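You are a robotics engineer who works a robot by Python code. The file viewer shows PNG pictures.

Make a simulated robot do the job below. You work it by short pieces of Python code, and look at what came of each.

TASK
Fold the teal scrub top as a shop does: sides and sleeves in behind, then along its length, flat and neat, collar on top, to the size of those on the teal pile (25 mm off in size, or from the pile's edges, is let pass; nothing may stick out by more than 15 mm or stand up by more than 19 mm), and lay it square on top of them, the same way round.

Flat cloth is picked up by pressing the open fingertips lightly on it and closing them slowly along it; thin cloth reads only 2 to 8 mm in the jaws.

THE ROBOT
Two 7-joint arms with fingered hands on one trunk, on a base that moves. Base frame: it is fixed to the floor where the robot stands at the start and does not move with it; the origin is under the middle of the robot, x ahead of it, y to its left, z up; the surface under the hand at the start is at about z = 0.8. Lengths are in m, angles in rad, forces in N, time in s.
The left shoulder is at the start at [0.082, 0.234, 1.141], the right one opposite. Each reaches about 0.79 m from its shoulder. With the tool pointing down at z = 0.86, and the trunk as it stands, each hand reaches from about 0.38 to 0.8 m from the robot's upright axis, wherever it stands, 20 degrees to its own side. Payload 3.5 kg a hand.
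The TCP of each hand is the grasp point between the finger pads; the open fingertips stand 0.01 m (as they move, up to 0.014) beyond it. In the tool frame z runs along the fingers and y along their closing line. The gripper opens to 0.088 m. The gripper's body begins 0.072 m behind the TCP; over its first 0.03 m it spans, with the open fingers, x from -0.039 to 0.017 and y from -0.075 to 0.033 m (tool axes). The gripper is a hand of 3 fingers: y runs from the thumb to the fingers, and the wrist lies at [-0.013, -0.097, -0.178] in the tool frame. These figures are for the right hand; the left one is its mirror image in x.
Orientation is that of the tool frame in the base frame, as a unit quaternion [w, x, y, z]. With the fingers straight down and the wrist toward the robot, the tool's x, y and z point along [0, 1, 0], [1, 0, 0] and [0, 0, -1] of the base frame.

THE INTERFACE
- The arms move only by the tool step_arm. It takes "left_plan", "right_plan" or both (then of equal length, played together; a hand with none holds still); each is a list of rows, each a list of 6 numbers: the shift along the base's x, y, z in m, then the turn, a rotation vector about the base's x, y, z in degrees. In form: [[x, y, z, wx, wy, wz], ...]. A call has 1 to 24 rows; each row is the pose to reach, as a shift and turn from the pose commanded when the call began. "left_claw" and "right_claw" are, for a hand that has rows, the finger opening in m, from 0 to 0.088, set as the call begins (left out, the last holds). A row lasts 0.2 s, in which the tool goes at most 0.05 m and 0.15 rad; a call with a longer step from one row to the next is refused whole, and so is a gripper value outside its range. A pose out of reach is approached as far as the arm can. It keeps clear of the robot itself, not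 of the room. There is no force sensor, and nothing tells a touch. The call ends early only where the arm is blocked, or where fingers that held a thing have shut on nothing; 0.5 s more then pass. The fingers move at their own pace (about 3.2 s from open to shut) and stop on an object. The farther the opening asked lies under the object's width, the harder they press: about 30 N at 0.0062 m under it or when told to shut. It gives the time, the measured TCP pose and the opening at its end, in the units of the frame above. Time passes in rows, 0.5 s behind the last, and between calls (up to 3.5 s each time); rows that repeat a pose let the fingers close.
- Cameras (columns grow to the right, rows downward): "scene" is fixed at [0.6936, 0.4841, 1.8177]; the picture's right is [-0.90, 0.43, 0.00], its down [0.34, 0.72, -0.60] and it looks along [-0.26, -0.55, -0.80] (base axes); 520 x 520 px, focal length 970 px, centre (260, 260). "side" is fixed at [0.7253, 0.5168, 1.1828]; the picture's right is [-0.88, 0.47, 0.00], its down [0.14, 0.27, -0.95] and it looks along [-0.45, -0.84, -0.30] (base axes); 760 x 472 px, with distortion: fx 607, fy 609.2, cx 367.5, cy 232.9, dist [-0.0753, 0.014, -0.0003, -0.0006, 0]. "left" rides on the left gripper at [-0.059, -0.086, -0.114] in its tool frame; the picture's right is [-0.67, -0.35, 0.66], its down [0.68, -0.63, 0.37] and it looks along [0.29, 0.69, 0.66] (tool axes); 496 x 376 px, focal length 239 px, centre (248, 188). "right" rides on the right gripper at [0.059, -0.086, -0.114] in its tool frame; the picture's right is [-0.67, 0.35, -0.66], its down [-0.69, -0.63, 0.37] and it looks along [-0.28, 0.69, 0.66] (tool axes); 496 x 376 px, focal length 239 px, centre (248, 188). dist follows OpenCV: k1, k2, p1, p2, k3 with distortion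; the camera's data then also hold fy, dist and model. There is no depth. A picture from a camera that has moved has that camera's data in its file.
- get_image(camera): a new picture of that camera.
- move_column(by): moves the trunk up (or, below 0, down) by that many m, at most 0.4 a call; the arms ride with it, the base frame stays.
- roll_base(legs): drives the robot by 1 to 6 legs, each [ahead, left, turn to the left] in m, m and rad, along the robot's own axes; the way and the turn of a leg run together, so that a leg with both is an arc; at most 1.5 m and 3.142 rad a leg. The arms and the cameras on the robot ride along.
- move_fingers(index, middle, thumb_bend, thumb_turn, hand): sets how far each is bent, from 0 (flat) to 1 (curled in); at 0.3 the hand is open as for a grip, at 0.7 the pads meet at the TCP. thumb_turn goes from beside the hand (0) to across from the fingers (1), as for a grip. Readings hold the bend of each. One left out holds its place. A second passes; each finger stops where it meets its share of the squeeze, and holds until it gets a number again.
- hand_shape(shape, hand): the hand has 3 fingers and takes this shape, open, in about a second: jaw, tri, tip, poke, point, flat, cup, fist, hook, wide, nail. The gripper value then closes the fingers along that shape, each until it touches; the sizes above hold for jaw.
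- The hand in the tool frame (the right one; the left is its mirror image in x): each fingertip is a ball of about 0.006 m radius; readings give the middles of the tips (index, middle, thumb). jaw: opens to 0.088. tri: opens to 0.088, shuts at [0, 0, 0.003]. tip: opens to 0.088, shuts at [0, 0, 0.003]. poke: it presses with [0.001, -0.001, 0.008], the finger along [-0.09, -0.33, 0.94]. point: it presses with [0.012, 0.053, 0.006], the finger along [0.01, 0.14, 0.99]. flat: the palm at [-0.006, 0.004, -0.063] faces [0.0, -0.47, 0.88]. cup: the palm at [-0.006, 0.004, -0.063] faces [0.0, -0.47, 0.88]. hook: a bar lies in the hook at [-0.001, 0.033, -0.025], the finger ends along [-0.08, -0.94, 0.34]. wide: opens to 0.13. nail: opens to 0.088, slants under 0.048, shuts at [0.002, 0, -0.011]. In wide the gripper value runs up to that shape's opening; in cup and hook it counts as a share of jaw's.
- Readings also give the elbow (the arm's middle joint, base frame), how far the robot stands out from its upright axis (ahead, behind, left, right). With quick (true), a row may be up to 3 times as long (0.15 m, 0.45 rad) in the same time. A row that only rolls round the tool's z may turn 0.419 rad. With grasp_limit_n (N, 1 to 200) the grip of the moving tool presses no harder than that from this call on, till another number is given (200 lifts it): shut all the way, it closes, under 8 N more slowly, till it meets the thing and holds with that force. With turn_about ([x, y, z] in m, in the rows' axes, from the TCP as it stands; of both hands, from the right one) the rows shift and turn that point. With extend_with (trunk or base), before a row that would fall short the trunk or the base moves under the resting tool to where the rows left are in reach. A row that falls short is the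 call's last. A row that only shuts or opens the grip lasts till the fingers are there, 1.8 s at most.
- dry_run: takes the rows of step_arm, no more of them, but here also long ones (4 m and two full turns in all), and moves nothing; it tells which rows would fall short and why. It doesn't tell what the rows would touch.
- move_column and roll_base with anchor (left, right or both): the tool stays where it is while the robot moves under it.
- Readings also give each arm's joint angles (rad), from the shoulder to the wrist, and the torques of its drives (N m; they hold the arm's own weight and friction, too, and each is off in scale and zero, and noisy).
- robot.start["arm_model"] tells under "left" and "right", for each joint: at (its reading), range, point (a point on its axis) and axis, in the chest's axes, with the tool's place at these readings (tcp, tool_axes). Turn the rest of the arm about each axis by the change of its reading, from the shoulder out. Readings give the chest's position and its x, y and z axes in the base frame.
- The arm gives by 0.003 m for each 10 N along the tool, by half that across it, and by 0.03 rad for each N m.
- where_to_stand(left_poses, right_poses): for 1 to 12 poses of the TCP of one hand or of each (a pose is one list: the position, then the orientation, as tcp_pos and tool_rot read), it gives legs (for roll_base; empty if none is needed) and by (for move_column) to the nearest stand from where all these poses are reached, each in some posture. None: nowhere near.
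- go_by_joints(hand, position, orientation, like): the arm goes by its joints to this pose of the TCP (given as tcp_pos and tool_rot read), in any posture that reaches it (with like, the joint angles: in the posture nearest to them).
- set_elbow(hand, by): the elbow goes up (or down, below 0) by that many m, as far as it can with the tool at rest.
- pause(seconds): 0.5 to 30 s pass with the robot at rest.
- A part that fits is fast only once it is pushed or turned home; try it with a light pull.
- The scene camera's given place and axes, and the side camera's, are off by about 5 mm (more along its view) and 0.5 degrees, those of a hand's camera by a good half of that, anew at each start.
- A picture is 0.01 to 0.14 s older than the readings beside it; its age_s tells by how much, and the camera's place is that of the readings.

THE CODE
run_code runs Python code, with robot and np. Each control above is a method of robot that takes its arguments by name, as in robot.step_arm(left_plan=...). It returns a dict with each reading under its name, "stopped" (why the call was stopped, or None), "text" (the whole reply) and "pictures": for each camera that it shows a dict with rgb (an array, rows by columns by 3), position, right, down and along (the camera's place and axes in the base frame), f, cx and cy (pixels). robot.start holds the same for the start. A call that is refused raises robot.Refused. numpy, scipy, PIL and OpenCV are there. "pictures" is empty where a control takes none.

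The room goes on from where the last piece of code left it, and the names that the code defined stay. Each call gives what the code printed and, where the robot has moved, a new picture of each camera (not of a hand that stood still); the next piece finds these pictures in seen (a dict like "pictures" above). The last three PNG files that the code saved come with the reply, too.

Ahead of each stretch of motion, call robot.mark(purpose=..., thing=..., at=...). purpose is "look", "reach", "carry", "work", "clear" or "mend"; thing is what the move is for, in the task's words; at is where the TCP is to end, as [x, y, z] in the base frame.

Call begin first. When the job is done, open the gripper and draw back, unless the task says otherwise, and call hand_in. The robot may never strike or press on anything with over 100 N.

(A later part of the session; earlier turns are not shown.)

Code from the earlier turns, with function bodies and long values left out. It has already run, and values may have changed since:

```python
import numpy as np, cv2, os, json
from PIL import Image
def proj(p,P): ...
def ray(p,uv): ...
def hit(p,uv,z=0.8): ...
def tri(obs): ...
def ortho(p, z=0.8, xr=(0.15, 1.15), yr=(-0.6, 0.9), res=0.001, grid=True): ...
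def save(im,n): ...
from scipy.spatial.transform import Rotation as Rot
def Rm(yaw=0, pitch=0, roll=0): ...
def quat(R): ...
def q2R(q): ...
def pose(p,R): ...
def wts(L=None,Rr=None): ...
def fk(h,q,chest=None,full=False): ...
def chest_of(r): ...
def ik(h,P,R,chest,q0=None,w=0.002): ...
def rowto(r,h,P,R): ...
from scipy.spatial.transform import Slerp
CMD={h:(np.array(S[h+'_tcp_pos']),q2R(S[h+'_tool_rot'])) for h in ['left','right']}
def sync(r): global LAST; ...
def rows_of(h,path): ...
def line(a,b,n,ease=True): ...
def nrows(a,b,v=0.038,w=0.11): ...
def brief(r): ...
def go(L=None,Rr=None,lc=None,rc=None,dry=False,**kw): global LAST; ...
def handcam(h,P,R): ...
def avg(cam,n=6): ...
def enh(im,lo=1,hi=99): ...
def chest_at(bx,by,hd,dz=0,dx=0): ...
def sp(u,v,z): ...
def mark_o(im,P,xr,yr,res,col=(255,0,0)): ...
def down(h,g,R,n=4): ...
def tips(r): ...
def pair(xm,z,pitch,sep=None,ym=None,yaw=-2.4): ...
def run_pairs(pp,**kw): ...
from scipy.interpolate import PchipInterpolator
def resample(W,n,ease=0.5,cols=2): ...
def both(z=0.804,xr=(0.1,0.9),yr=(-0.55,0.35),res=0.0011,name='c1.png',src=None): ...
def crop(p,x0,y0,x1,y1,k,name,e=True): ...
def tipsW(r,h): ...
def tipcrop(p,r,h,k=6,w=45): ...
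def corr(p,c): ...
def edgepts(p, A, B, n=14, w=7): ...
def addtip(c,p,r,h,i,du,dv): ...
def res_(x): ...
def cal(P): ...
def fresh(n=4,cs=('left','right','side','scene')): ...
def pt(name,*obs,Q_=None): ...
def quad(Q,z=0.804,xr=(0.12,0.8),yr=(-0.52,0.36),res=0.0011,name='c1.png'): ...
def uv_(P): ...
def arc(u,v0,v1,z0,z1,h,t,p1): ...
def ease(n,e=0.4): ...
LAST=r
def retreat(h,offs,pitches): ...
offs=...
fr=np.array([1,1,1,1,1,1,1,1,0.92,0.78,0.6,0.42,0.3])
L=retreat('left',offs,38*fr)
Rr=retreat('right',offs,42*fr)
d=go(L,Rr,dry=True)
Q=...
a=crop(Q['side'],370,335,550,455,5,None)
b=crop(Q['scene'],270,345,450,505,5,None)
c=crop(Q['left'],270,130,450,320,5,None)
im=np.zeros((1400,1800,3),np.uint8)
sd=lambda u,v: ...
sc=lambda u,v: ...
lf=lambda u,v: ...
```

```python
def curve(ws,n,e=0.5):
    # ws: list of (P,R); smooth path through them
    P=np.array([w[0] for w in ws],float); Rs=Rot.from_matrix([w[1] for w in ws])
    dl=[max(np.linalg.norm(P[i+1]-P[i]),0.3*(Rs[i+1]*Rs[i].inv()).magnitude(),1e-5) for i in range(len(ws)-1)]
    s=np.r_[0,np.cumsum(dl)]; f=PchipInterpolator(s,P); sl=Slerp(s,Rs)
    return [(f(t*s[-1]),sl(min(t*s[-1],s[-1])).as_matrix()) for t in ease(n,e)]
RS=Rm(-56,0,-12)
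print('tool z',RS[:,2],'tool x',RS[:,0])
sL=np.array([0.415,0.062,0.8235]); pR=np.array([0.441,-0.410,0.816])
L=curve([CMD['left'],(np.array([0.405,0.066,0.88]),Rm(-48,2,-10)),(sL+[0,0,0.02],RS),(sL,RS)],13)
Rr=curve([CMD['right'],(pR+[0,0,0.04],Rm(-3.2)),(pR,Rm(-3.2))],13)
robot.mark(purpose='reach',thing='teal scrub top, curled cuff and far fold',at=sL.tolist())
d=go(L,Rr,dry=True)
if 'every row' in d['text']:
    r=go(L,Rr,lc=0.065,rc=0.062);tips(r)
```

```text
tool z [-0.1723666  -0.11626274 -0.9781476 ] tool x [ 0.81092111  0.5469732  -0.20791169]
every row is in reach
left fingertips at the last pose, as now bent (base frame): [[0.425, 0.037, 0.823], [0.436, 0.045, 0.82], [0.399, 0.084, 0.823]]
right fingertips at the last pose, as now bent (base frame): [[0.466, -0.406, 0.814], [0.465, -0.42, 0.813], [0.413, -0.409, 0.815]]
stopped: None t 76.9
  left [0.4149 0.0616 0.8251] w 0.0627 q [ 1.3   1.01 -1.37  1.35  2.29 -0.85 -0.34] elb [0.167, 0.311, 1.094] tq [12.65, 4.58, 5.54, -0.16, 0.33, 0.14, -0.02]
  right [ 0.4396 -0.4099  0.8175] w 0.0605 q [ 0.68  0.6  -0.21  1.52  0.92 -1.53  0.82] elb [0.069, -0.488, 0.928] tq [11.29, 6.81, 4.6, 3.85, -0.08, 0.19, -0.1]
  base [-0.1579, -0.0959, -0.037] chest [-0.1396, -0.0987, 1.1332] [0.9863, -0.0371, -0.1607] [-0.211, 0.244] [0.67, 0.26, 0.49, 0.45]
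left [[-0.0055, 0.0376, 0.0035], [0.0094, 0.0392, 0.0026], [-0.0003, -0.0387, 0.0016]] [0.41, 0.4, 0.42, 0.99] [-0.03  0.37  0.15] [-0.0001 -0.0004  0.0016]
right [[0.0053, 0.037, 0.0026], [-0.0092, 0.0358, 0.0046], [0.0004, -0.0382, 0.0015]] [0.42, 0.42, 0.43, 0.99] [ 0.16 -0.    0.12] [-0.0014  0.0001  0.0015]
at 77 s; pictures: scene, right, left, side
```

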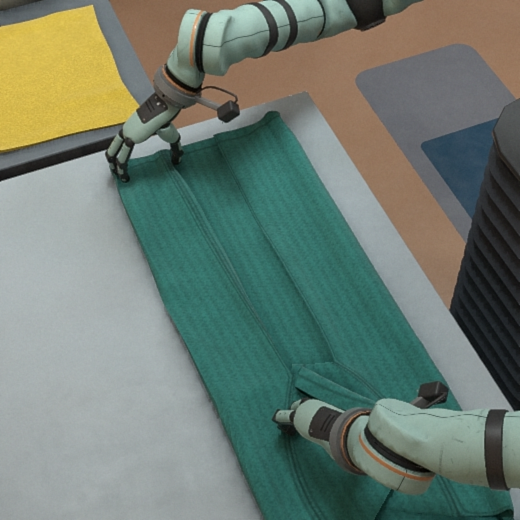

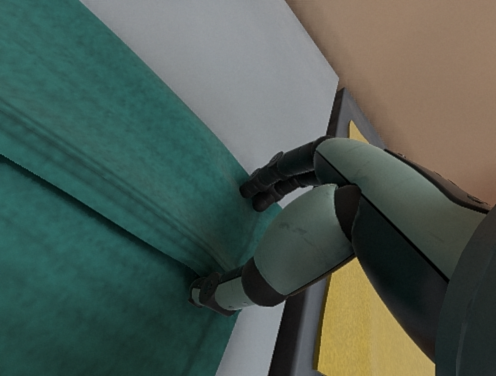

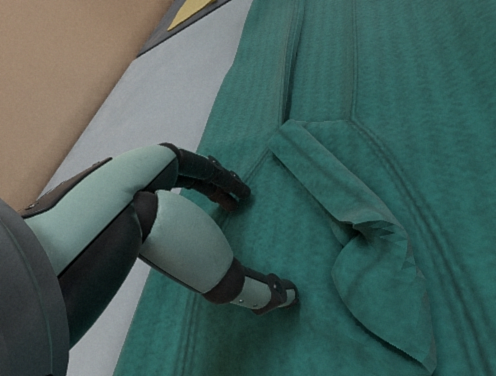

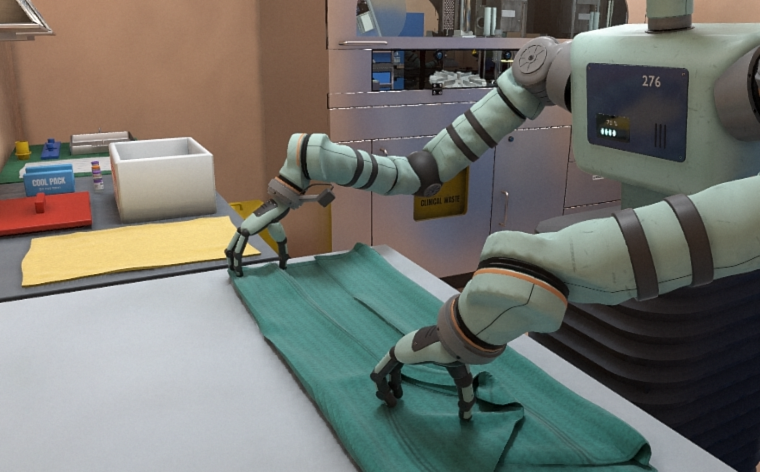

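```python
eL=sL+[-0.13,-0.026,-0.002]
robot.mark(purpose='work',thing='teal scrub top, brush the cuff flat',at=eL.tolist())
L=curve([CMD['left'],(sL+[-0.02,-0.005,-0.002],RS),(eL,RS)],12)
d=go(L,dry=True)
if 'every row' in d['text']:
    r=go(L);tips(r)
```

```text
every row is in reach
left fingertips at the last pose, as now bent (base frame): [[0.301, 0.001, 0.821], [0.313, 0.008, 0.818], [0.262, 0.068, 0.821]]
stopped: None t 79.8
  left [0.2851 0.036  0.8235] w 0.0629 q [ 1.38  1.24 -1.63  1.98  1.71 -0.49  0.18] elb [0.133, 0.355, 1.137] tq [9.47, 3.56, 4.86, 0.41, 0.19, 0.26, 0.01]
  right [ 0.4398 -0.4099  0.8177] w 0.0605 q [ 0.68  0.6  -0.21  1.52  0.92 -1.53  0.82] elb [0.069, -0.488, 0.927] tq [10.45, 6.74, 4.53, 3.92, -0.11, 0.16, -0.06]
  base [-0.1579, -0.0959, -0.037] chest [-0.1397, -0.0987, 1.1325] [0.9862, -0.0371, -0.1612] [-0.211, 0.244] [0.67, 0.26, 0.54, 0.45]
left [[-0.0055, 0.0376, 0.0035], [0.0094, 0.0392, 0.0026], [-0.0003, -0.0387, 0.0016]] [0.41, 0.4, 0.42, 0.99] [-0.02  0.37  0.26] [ 0.0001 -0.      0.002 ]
right [[0.0053, 0.037, 0.0026], [-0.0092, 0.0358, 0.0046], [0.0004, -0.0382, 0.0015]] [0.42, 0.42, 0.43, 0.99] [ 0.16 -0.   -0.04] [-0.0012  0.0001  0.0017]
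at 80 s; pictures: scene, left, side
```

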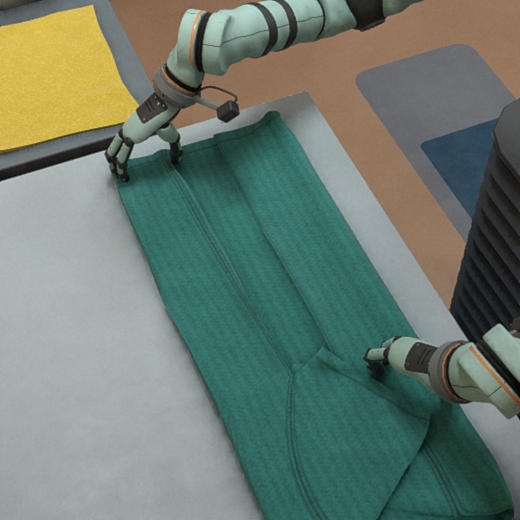

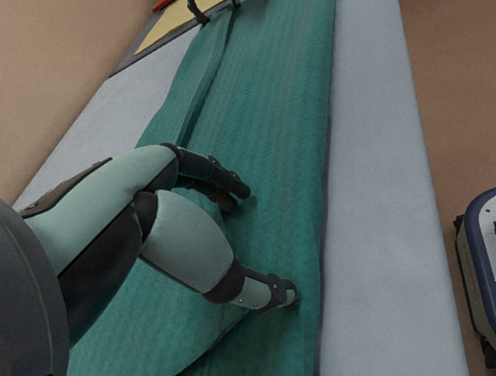

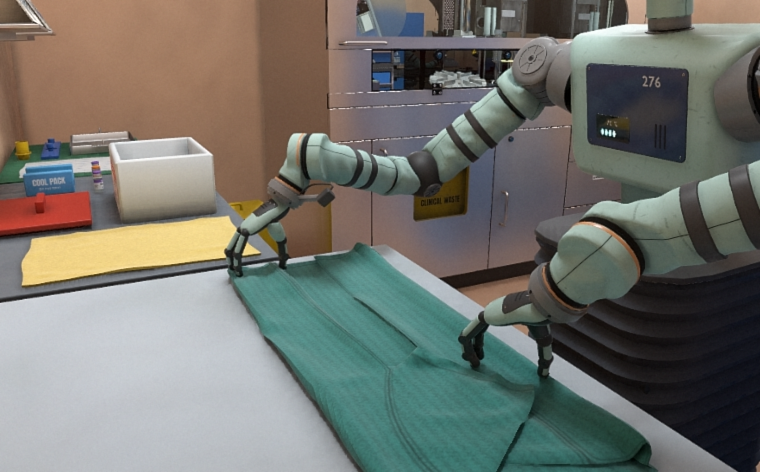

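```python
def nearx(y): return 0.238+0.040*(y+0.43)   # crest line of the near fold
RL=Rm(-25);RR=Rm(20)
aL=np.array([nearx(-0.01)+0.002,-0.01,0.85]);aR=np.array([nearx(-0.17)+0.002,-0.17,0.85])
L=curve([CMD['left'],(CMD['left'][0]+[0,-0.005,0.03],Rm(-50,0,-9)),(aL+[0,0.004,0.008],Rm(-30)),(aL,RL)],11)
Rr=curve([CMD['right'],(CMD['right'][0]+[-0.006,0.006,0.035],Rm(-2)),(np.array([0.35,-0.3,0.87]),Rm(8)),(aR,RR)],11)
robot.mark(purpose='reach',thing='teal scrub top, near fold',at=aL.tolist())
d=go(L,Rr,dry=True)
if 'every row' in d['text']:
    r=go(L,Rr,lc=0.013,rc=0.013);tips(r)
    Q=fresh();both(src=Q,z=0.812,xr=(0.12,0.7));crop(Q['side'],200,220,690,472,3,'c2.png')
```

```text
every row is in reach
left fingertips at the last pose, as now bent (base frame): [[0.289, -0.031, 0.848], [0.296, -0.019, 0.848], [0.221, 0.006, 0.849]]
right fingertips at the last pose, as now bent (base frame): [[0.282, -0.153, 0.848], [0.286, -0.166, 0.847], [0.214, -0.183, 0.849]]
stopped: None t 82.5
  left [ 0.2571 -0.0104  0.8517] w 0.0121 q [ 1.37  1.06 -1.51  2.34  0.96 -1.36  1.82] elb [0.166, 0.318, 1.113] tq [9.33, 3.41, 4.7, 1.12, -0.12, 0.01, -0.01]
  right [ 0.2492 -0.1698  0.8519] w 0.0128 q [ 0.56  0.38 -0.62  2.25  0.99 -2.13  1.32] elb [0.038, -0.422, 0.873] tq [6.91, 0.61, 3.8, 3.78, -0.12, 0.03, -0.03]
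  base [-0.1579, -0.0959, -0.037] chest [-0.1403, -0.0983, 1.1324] [0.9863, -0.0372, -0.1607] [-0.211, 0.244] [0.46, 0.26, 0.5, 0.39]
left [[-0.0052, 0.0124, 0.003], [0.0085, 0.0125, 0.0026], [-0.0001, -0.0129, 0.0036]] [0.65, 0.64, 0.65, 1.0] [-0.12  0.19 -0.07] [ 0.0003 -0.0004  0.0017]
right [[0.0054, 0.0129, 0.003], [-0.0089, 0.0123, 0.0027], [0.0003, -0.0133, 0.0027]] [0.64, 0.65, 0.64, 1.0] [ 0.09 -0.07  0.11] [-0.0012  0.0002  0.0019]
at 82 s; pictures: scene, right, left, side, c1.png, c2.png
```

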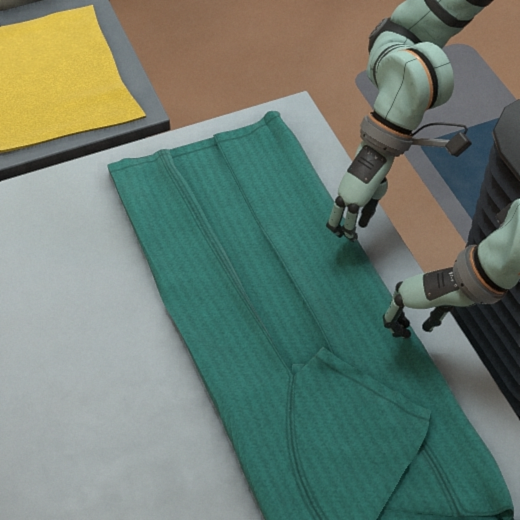

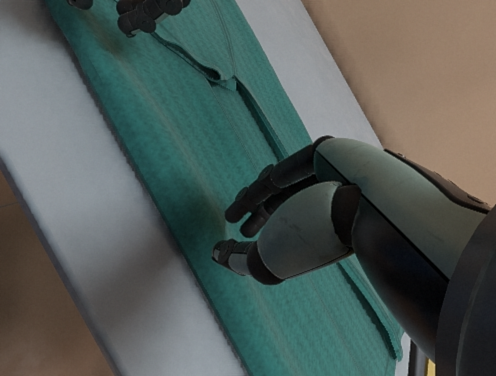

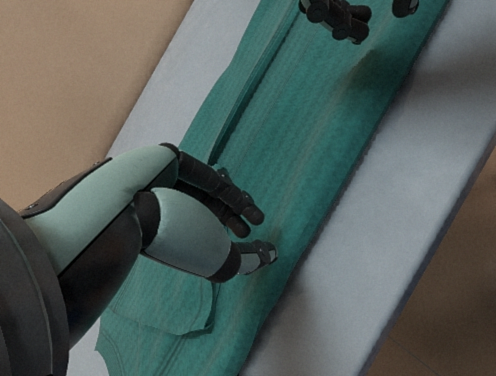

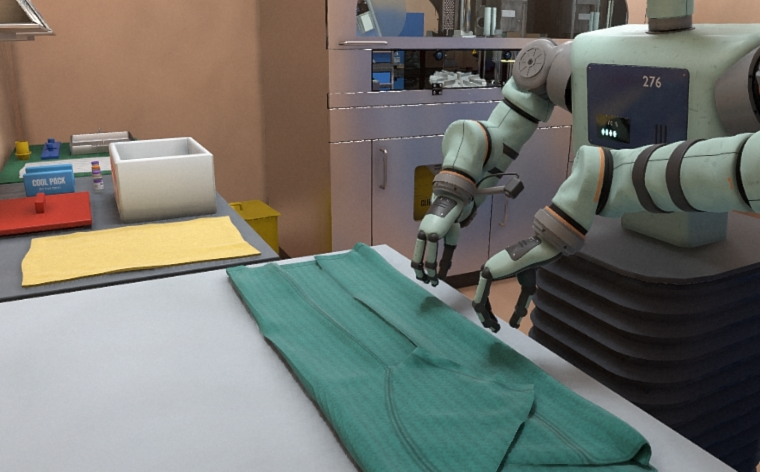

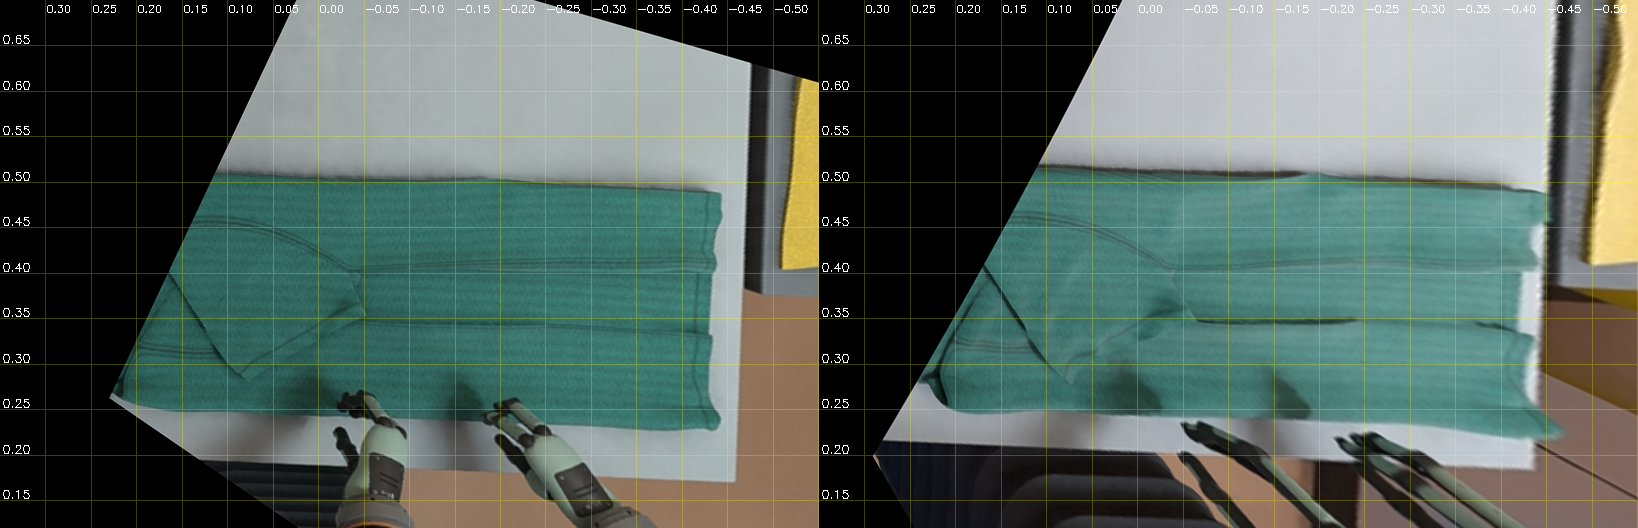

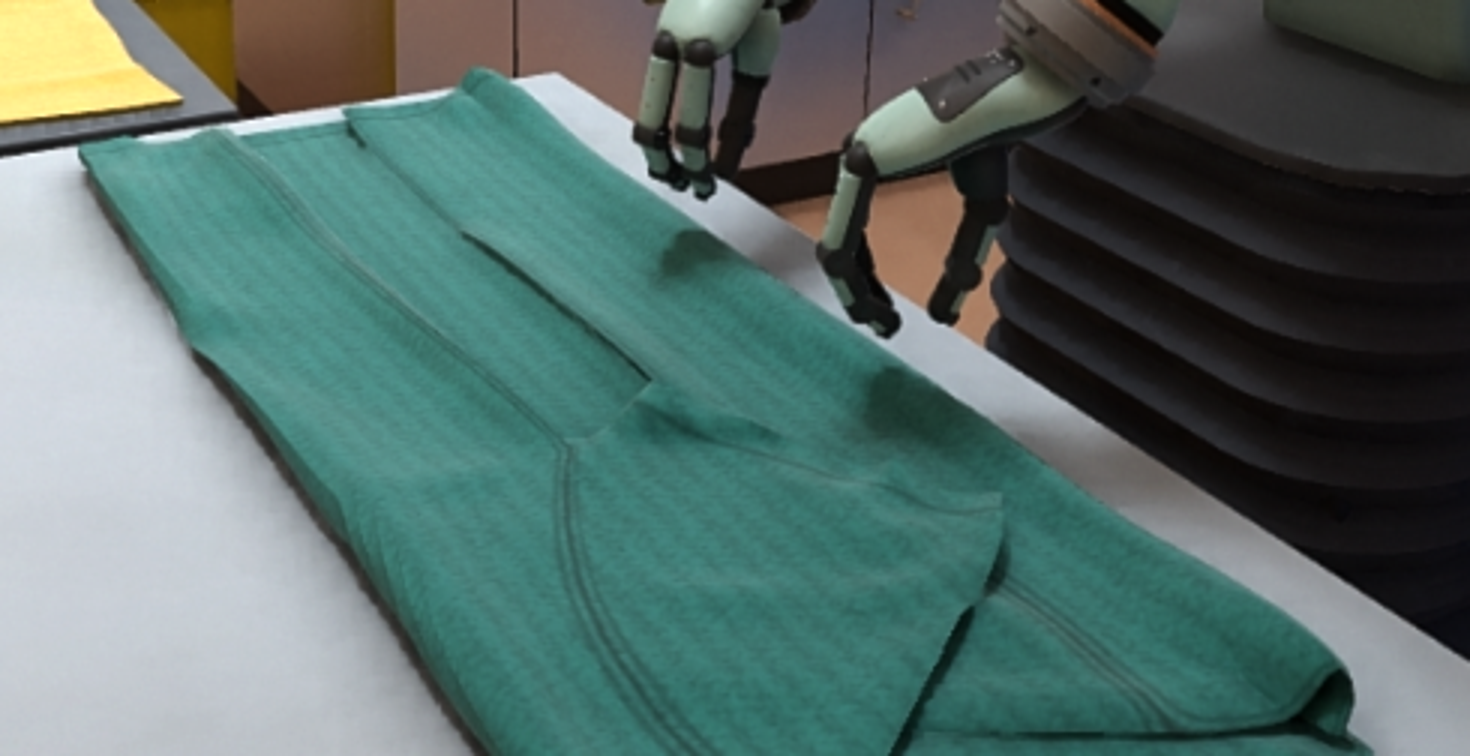

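```python
def elbows(h,path,every=3):
    ch=chest_of(LAST); q=np.array(LAST[h+'_joint angles']); out=[]
    for i,(P,R) in enumerate(path):
        q,e,ea=ik(h,np.array(P),R,ch,q); 
        if i%every==0 or i==len(path)-1: out.append(np.round(fk(h,q,ch,True)[2][3],2).tolist())
    print(h,'elbow',out,'q',np.round(q,2))
ex=lambda y: np.interp(y,[-0.44,-0.17,0,0.15,0.235],[0.227,0.237,0.243,0.25,0.258])+0.016
zS=0.8145
L=[(np.array([ex(-0.01),-0.01,z]),RL) for z in (0.835,0.821,zS)];Rr=[(np.array([ex(-0.17),-0.17,z]),RR) for z in (0.835,0.821,zS)]
for t in ease(15,0.5):
    yl=-0.01+t*0.235;yr=-0.17-t*0.255
    L.append((np.array([ex(yl),yl,zS]),Rm(-25-10*t)));Rr.append((np.array([ex(yr),yr,zS]),Rm(20-10*t)))
L+=[(L[-1][0]+[0.003,0.004,0.015],L[-1][1]),(L[-1][0]+[0.015,0,0.04],L[-1][1]),(L[-1][0]+[0.04,-0.015,0.06],L[-1][1])]
Rr+=[(Rr[-1][0]+[0.003,-0.004,0.015],Rr[-1][1]),(Rr[-1][0]+[0.015,0,0.04],Rr[-1][1]),(Rr[-1][0]+[0.04,0.015,0.06],Rr[-1][1])]
elbows('left',L);elbows('right',Rr)
d=go(L,Rr,dry=True)
```

```text
left elbow [[0.17, 0.32, 1.1], [0.16, 0.32, 1.09], [0.13, 0.36, 1.11], [0.09, 0.39, 1.13], [0.06, 0.41, 1.16], [0.04, 0.41, 1.18], [0.03, 0.41, 1.2], [0.04, 0.41, 1.21]] q [ 1.67  1.66 -1.98  2.04  1.53 -0.39  0.32]
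right elbow [[0.03, -0.43, 0.87], [0.02, -0.44, 0.87], [0.0, -0.48, 0.88], [-0.03, -0.52, 0.9], [-0.06, -0.56, 0.92], [-0.09, -0.58, 0.94], [-0.1, -0.59, 0.96], [-0.04, -0.59, 0.97]] q [ 0.32  1.03 -0.15  2.18  1.29 -1.57  0.96]
every row is in reach
left fingertips at the last pose, as now bent (base frame): [[0.32, 0.199, 0.873], [0.328, 0.21, 0.873], [0.302, 0.217, 0.873]]
right fingertips at the last pose, as now bent (base frame): [[0.293, -0.403, 0.873], [0.296, -0.417, 0.873], [0.27, -0.412, 0.874]]
at 82 s; pictures: scene, side
```

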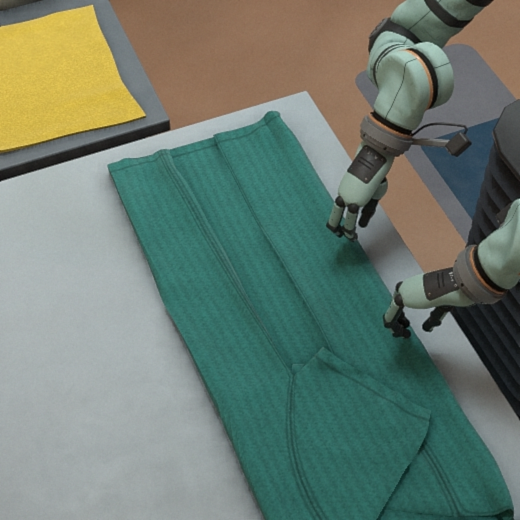

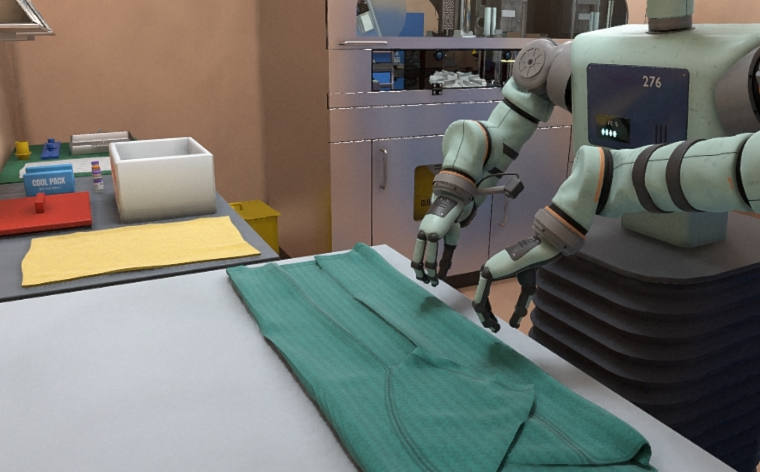

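```python
robot.mark(purpose='work',thing='teal scrub top, stroke the near fold flat',at=L[-4][0].tolist())
r=go(L,Rr);tips(r)
Q=fresh();quad(Q,z=0.812,xr=(0.12,0.7));crop(Q['side'],200,220,690,472,3,'c2.png')
```

```text
stopped: None t 87.9
  left [0.3135 0.2095 0.875 ] w 0.0125 q [ 1.7   1.66 -2.    2.05  1.55 -0.39  0.3 ] elb [0.039, 0.405, 1.215] tq [6.96, 2.34, 4.79, -0.55, 0.11, 0.22, 0.04]
  right [ 0.2831 -0.4098  0.8751] w 0.0128 q [ 0.32  1.04 -0.14  2.2   1.3  -1.57  0.96] elb [-0.042, -0.594, 0.977] tq [6.22, 7.99, 5.53, 1.92, -0.18, 0.09, -0.01]
  base [-0.1579, -0.0959, -0.037] chest [-0.1408, -0.0986, 1.1327] [0.9864, -0.0371, -0.16] [-0.211, 0.244] [0.51, 0.26, 0.59, 0.57]
left [[-0.0052, 0.0124, 0.003], [0.009, 0.013, 0.0035], [-0.0001, -0.0129, 0.0036]] [0.64, 0.64, 0.65, 1.0] [-0.16  0.3   0.03] [ 0.0004 -0.0005  0.0005]
right [[0.0054, 0.0129, 0.003], [-0.0083, 0.0132, 0.0044], [0.0003, -0.0133, 0.0027]] [0.64, 0.63, 0.64, 1.0] [ 0.01 -0.16  0.3 ] [-0.0005  0.0002  0.0006]
at 88 s; pictures: scene, right, left, side, c1.png, c2.png
```

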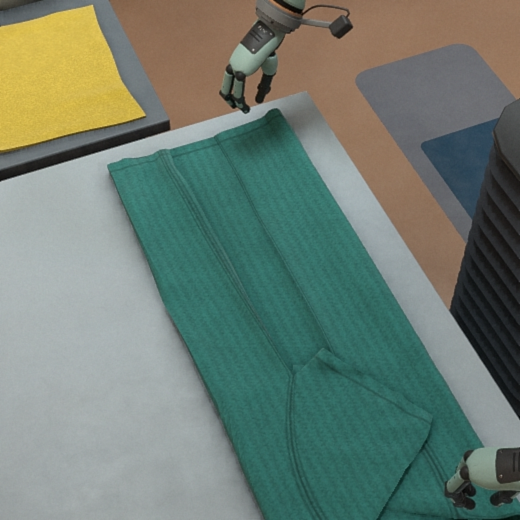

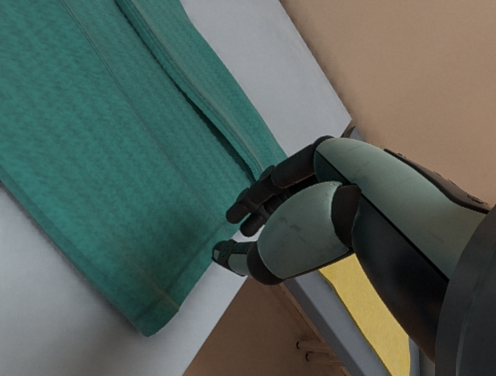

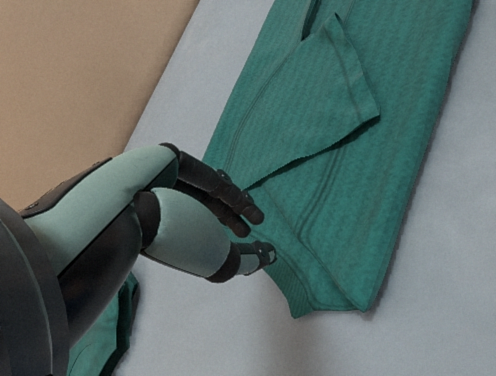

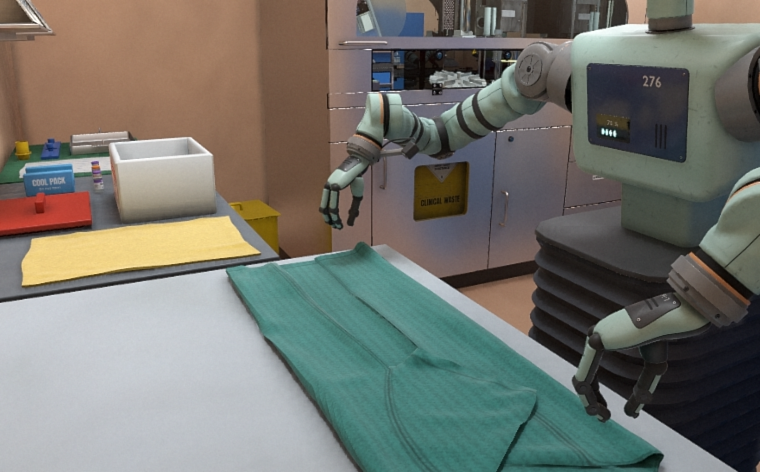

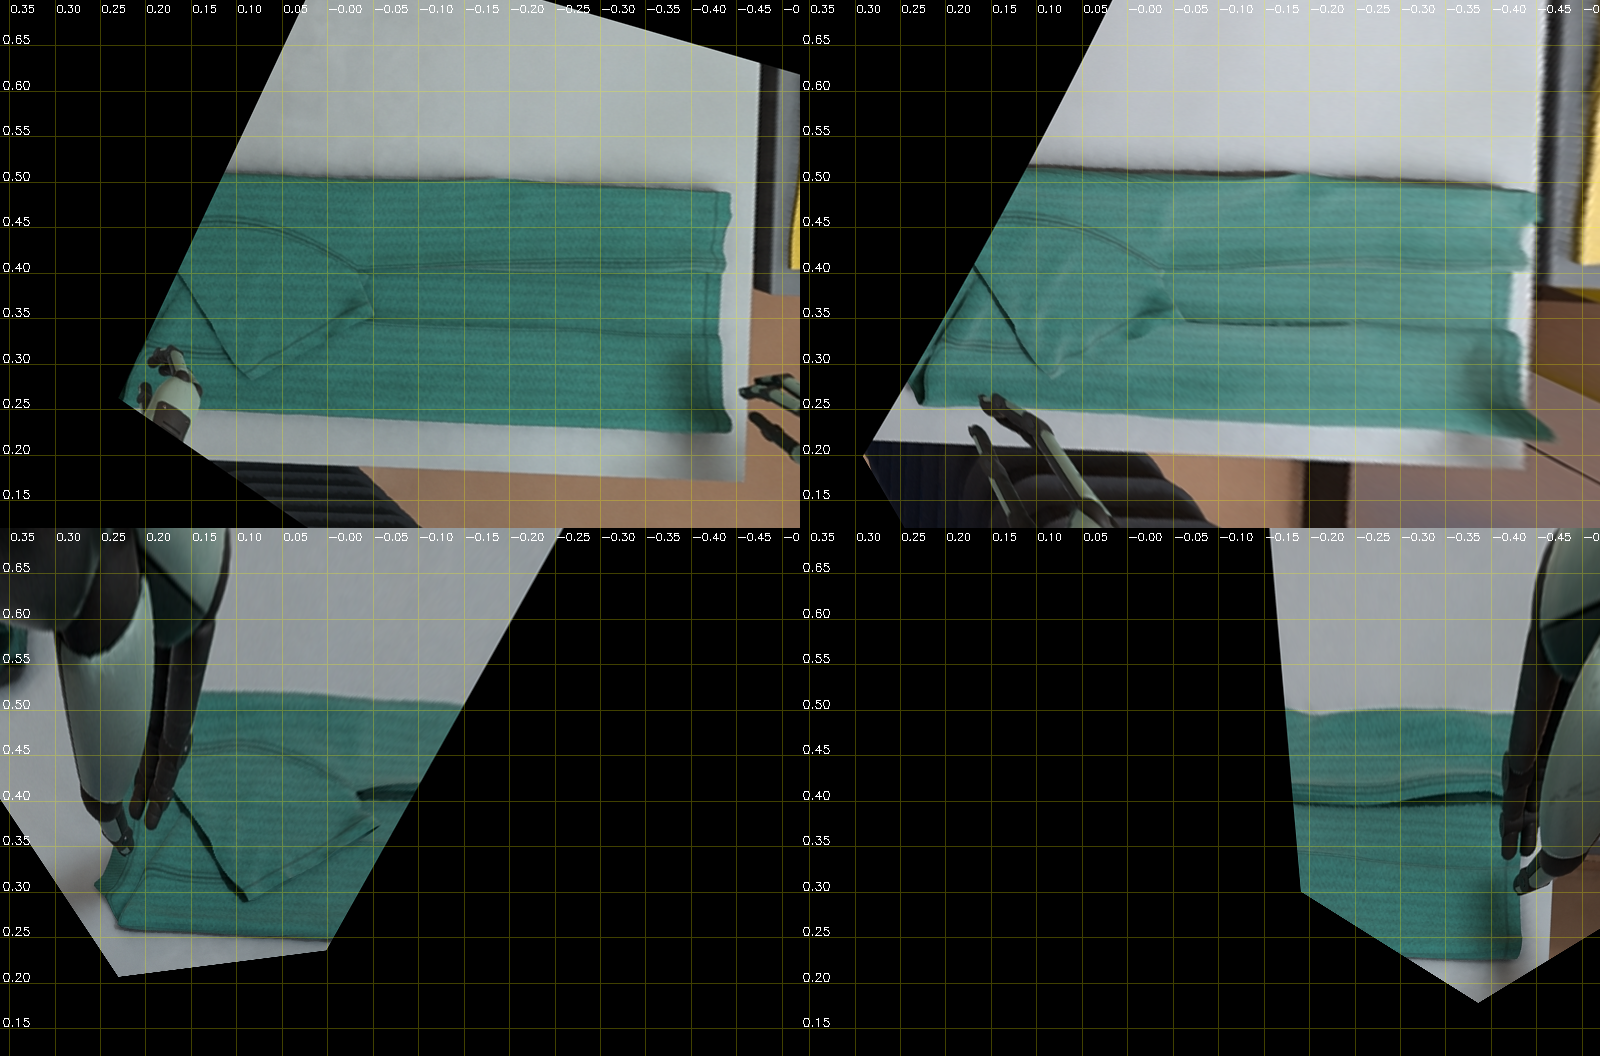

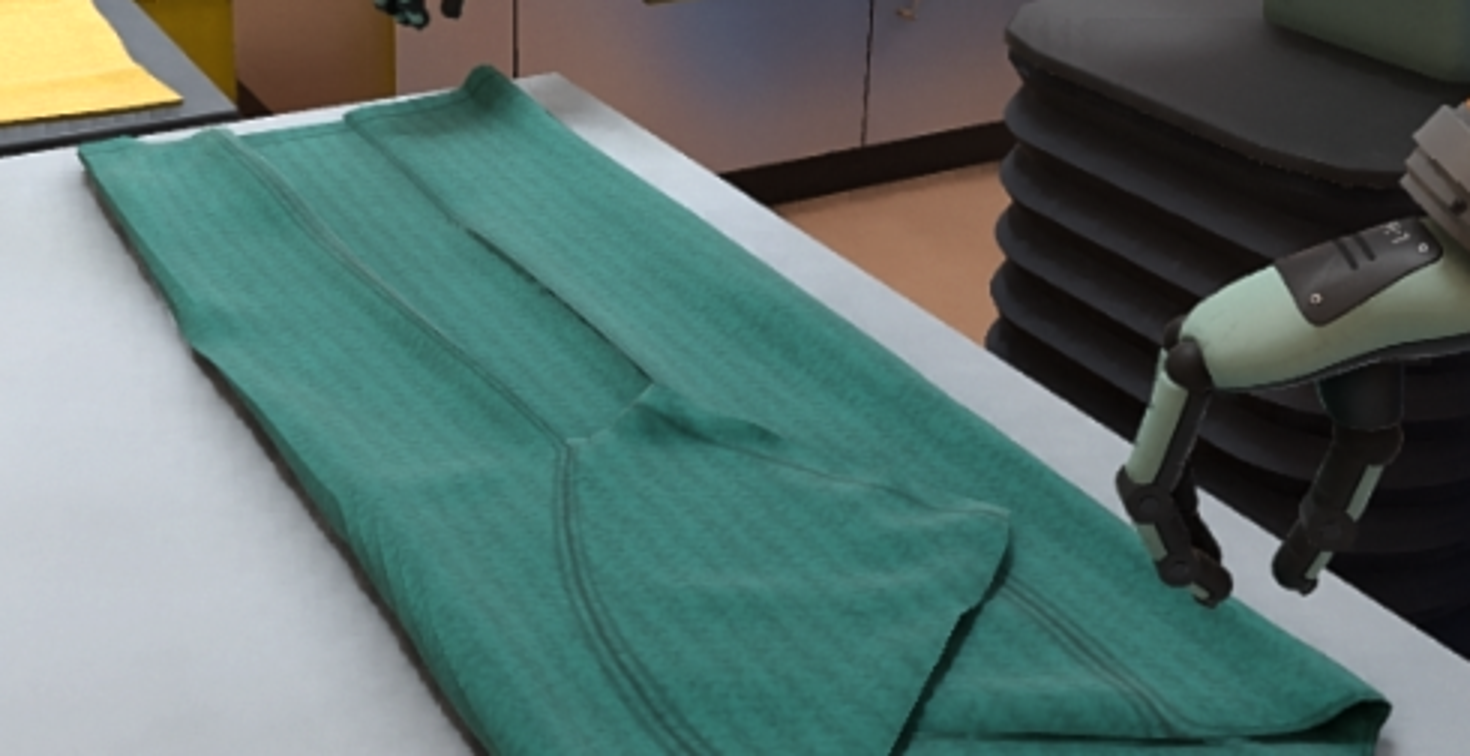

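```python
pt('sh apex',('side',(661.5,454)),('left',(371,306)))
pt('hem near',('side',(361,242)),('scene',(277,108.5)),('right',(160,329)))
fx=lambda y: np.interp(y,[-0.44,-0.3,-0.18,0,0.1,0.235],[0.489,0.497,0.502,0.507,0.510,0.517])-0.016
RL=Rm(-30);RR=Rm(25)
aL=np.array([fx(-0.035),-0.035,0.845]);aR=np.array([fx(-0.175),-0.175,0.845])
L=curve([CMD['left'],(aL+[-0.03,0.03,0.025],RL),(aL,RL)],11);Rr=curve([CMD['right'],(aR+[-0.03,-0.03,0.025],RR),(aR,RR)],11)
robot.mark(purpose='reach',thing='teal scrub top, far fold',at=aL.tolist())
d=go(L,Rr,dry=True)
if 'every row' in d['text']:
    r=go(L,Rr)
    L=[(np.r_[aL[:2],z],RL) for z in (0.832,0.82,zS)];Rr=[(np.r_[aR[:2],z],RR) for z in (0.832,0.82,zS)]
    for t in ease(15,0.5):
        yl=-0.035+t*0.245;yr=-0.175-t*0.255
        L.append((np.array([fx(yl),yl,zS]),Rm(-30+10*t)));Rr.append((np.array([fx(yr),yr,zS]),Rm(25-10*t)))
    L+=[(L[-1][0]+[-0.002,0.003,0.015],L[-1][1]),(L[-1][0]+[-0.008,0,0.045],L[-1][1]),(L[-1][0]+[-0.02,-0.01,0.08],L[-1][1])]
    Rr+=[(Rr[-1][0]+[-0.002,-0.003,0.015],Rr[-1][1]),(Rr[-1][0]+[-0.008,0,0.045],Rr[-1][1]),(Rr[-1][0]+[-0.02,0.01,0.08],Rr[-1][1])]
    robot.mark(purpose='work',thing='teal scrub top, stroke the far fold flat',at=L[-4][0].tolist())
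    d=go(L,Rr,dry=True)
    if 'every row' in d['text'] and not r['stopped']:
        r=go(L,Rr)
        Q=fresh();quad(Q,z=0.812,xr=(0.12,0.7));crop(Q['side'],200,220,690,472,3,'c2.png')
```

```text
sh apex [0.2595 0.2275 0.8139] [0.0023 0.0023]
hem near [ 0.2336 -0.4297  0.8245] [0.004  0.002  0.0027]
every row is in reach
left fingertips at the last pose, as now bent (base frame): [[0.498, -0.046, 0.843], [0.505, -0.034, 0.843], [0.478, -0.029, 0.843]]
right fingertips at the last pose, as now bent (base frame): [[0.494, -0.165, 0.843], [0.501, -0.178, 0.842], [0.473, -0.18, 0.844]]
stopped: None t 91.5
  left [ 0.49   -0.035   0.8462] w 0.0125 q [ 1.68  0.71 -1.79  1.27  1.54 -0.6   0.81] elb [0.221, 0.205, 1.1511] tq [14.87, 3.63, 4.74, -1.46, 0.04, 0.14, 0.01]
  right [ 0.4854 -0.1746  0.8463] w 0.0128 q [ 1.1   0.37 -0.6   1.21  1.05 -1.38  0.63] elb [0.163, -0.385, 0.984] tq [14.29, 3.81, 4.95, 4.03, 0.03, 0.16, 0.0]
  base [-0.1579, -0.0959, -0.037] chest [-0.1387, -0.0986, 1.1328] [0.9861, -0.0372, -0.1617] [-0.211, 0.244] [0.7, 0.26, 0.4, 0.35]
every row is in reach
left fingertips at the last pose, as now bent (base frame): [[0.489, 0.191, 0.893], [0.495, 0.204, 0.893], [0.467, 0.204, 0.893]]
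right fingertips at the last pose, as now bent (base frame): [[0.463, -0.412, 0.893], [0.467, -0.425, 0.892], [0.44, -0.423, 0.894]]
stopped: None t 96.3
  left [0.4794 0.1997 0.8954] w 0.0141 q [ 1.62  1.26 -1.75  1.44  1.82 -0.61  0.4 ] elb [0.141, 0.344, 1.184] tq [11.78, 3.87, 5.49, -1.44, 0.2, 0.16, 0.0]
  right [ 0.4533 -0.4198  0.8957] w 0.0128 q [ 0.87  0.88 -0.37  1.47  1.39 -1.46  0.54] elb [0.093, -0.539, 1.006] tq [11.52, 8.19, 5.98, 2.95, 0.07, 0.14, -0.01]
  base [-0.1579, -0.0959, -0.037] chest [-0.1385, -0.0987, 1.1321] [0.986, -0.0371, -0.1626] [-0.211, 0.244] [0.68, 0.26, 0.53, 0.51]
at 96 s; pictures: scene, right, left, side, c1.png, c2.png
```

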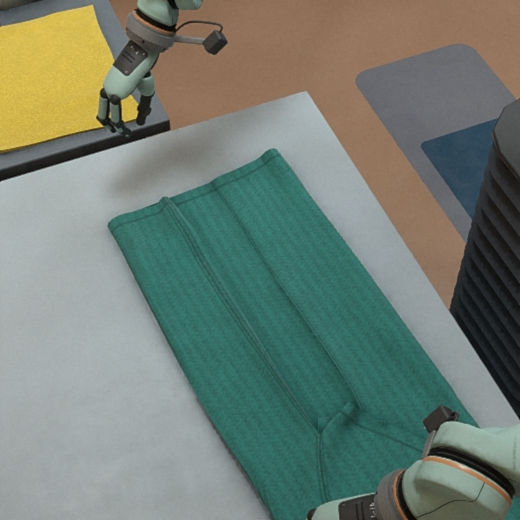

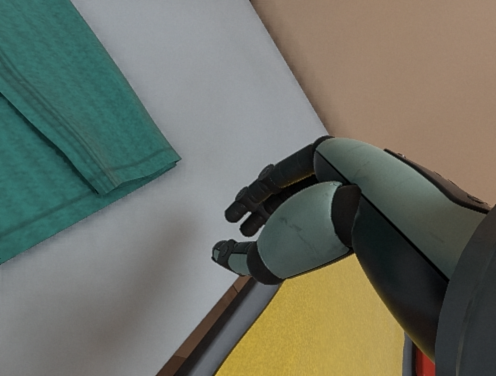

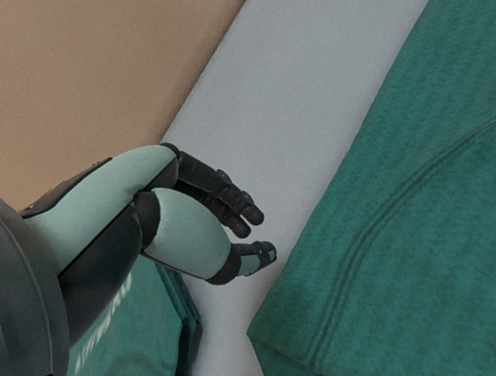

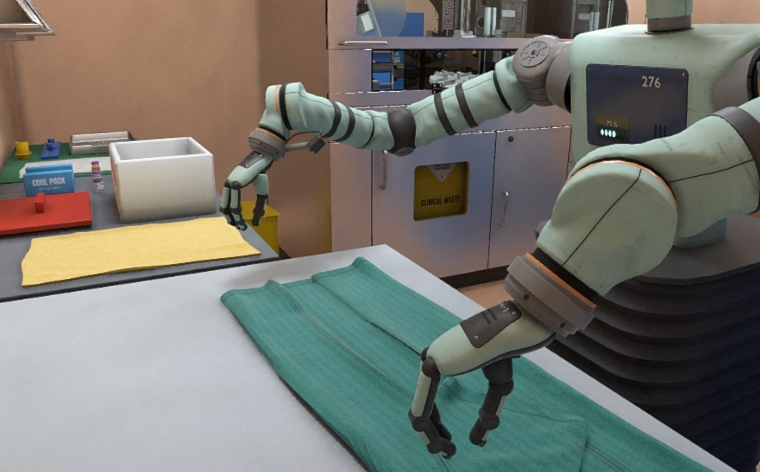

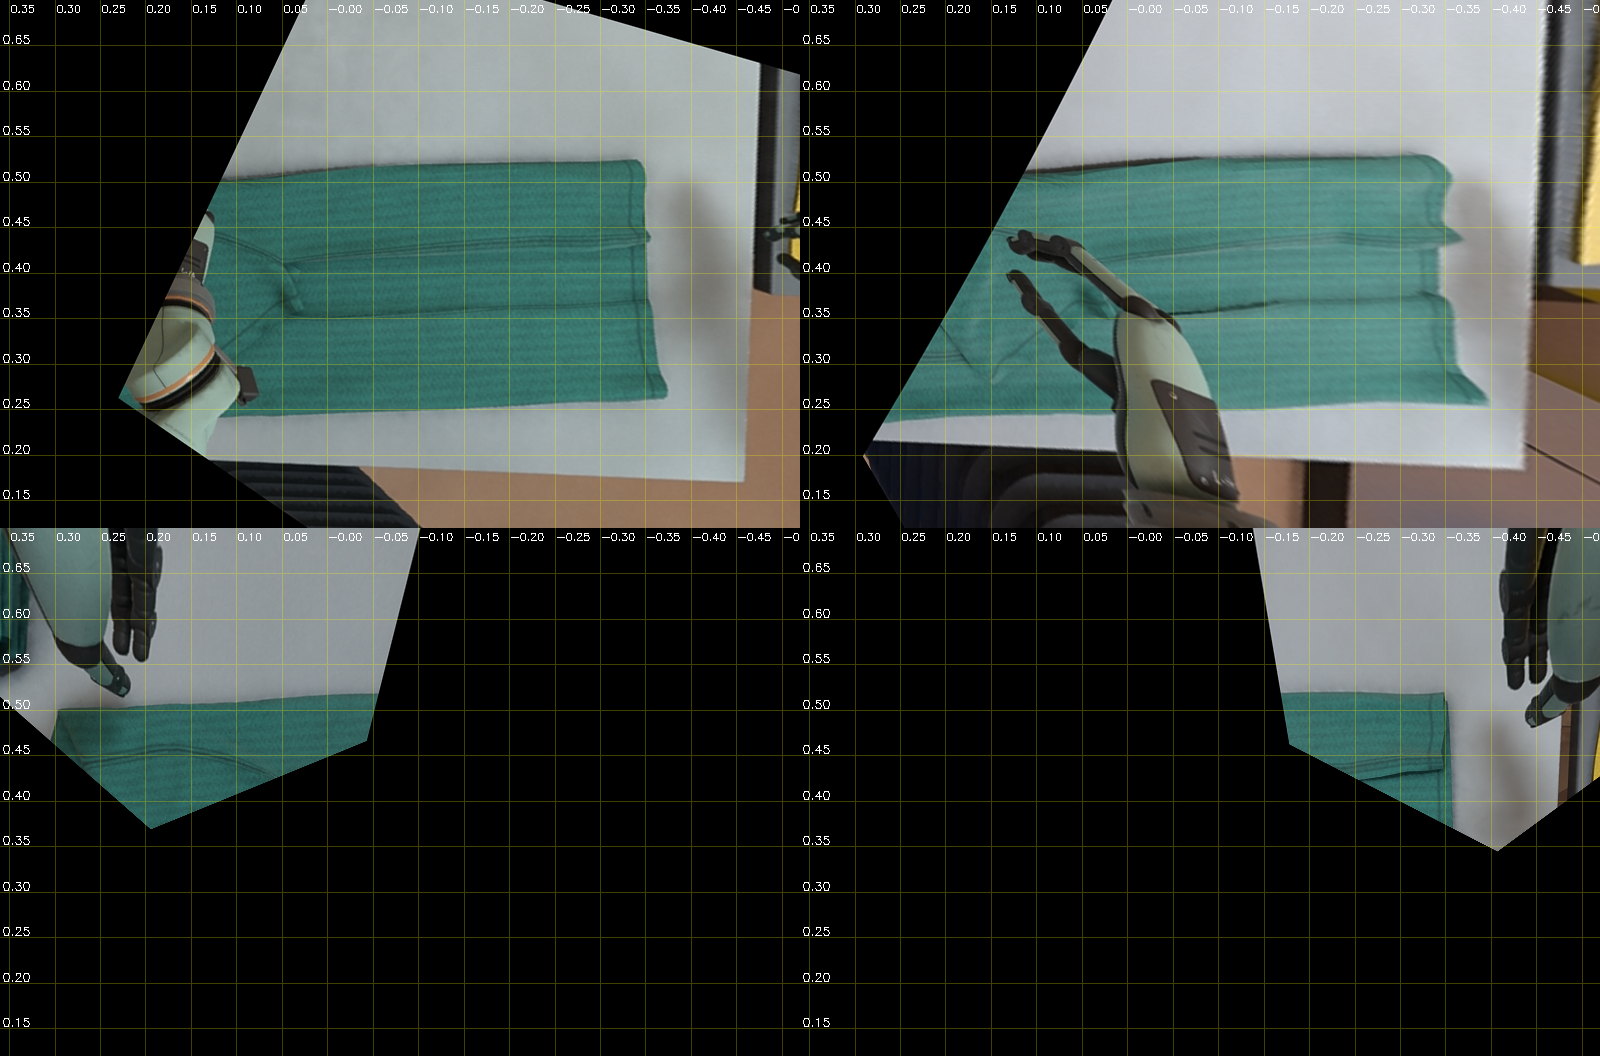

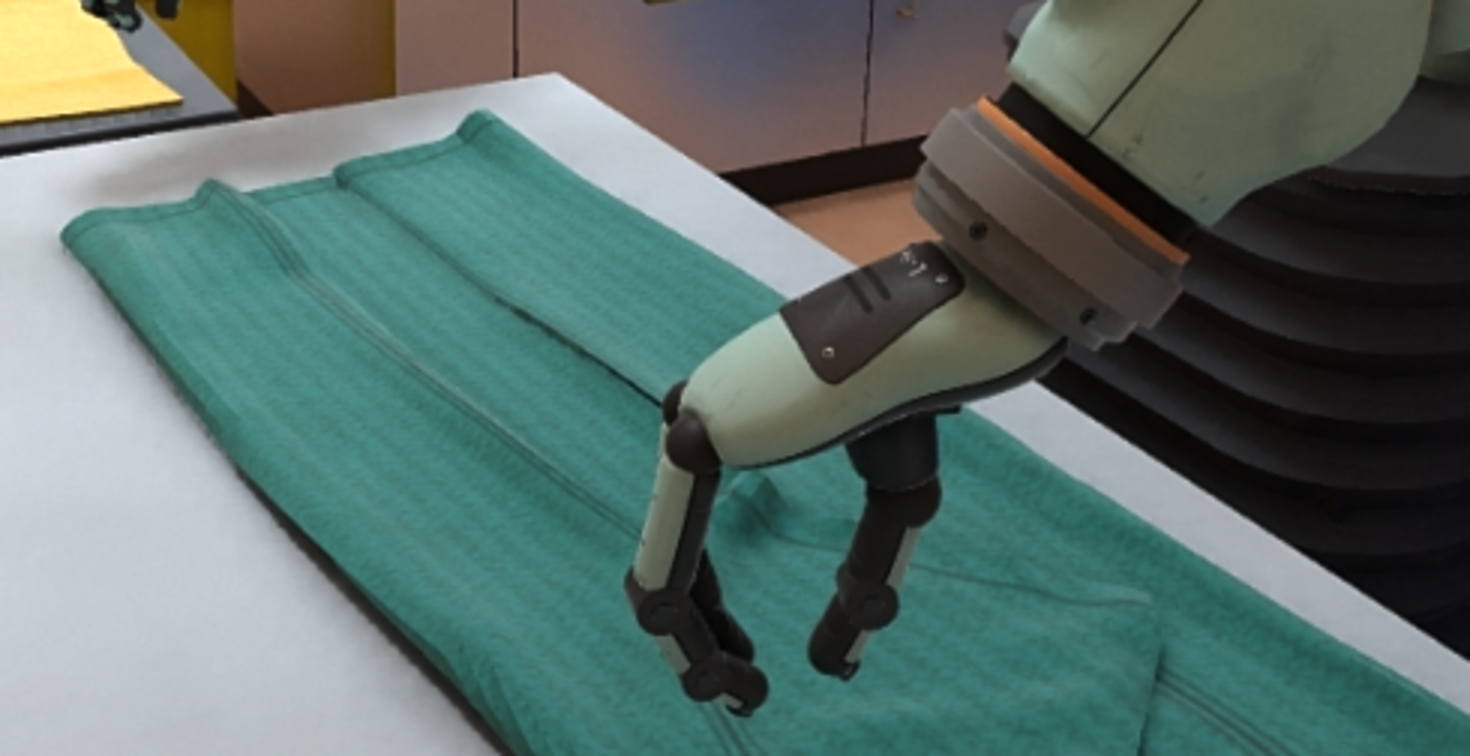

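```python
T=(np.array([0.47,-0.35,0.98]),Rm(108,15))
c=handcam('right',*T);print(proj(c,np.array([[0,0.35,0.97],[0,0.35,0.5],[-0.1,0.35,0.97],[0.1,0.6,0.8]]))[0])
Rr=line(CMD['right'],T,nrows(CMD['right'],T));elbows('right',Rr)
d=go(Rr=Rr,dry=True)
if 'every row' in d['text']:
    robot.mark(purpose='look',thing='the space left of the robot, on the way to the hem corner',at=T[0].tolist())
    r=go(Rr=Rr,rc=0.05)
    Q=fresh();Image.fromarray((255*(Q['right']['rgb']/255.)**0.7).astype(np.uint8)).resize((1488,1128),Image.BICUBIC).save('c1.png')
```

```text
[[237.75144771  21.04762614]
 [157.80607158 116.15011289]
 [219.5976432   -4.24896105]
 [246.6294839   90.05882973]]
right elbow [[0.1, -0.54, 1.01], [0.11, -0.53, 1.01], [0.14, -0.5, 1.03], [0.18, -0.45, 1.08], [0.2, -0.41, 1.13], [0.21, -0.41, 1.14]] q [ 1.58  0.6  -0.73  0.19  2.78 -2.36 -0.99]
right hand would fall short: row 12, 13, 14, 15 (row 12: the arm is stretched; short by 0.008 m and 0.105 rad; the last pose is in reach with the trunk moved by -0.15 m; with extend_with the robot looks for a place from which the rows are in reach)
right fingertips at the last pose, as now bent (base frame): [[0.459, -0.34, 0.982], [0.473, -0.334, 0.981], [0.473, -0.361, 0.976]]
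at 96 s; pictures: scene, side
```

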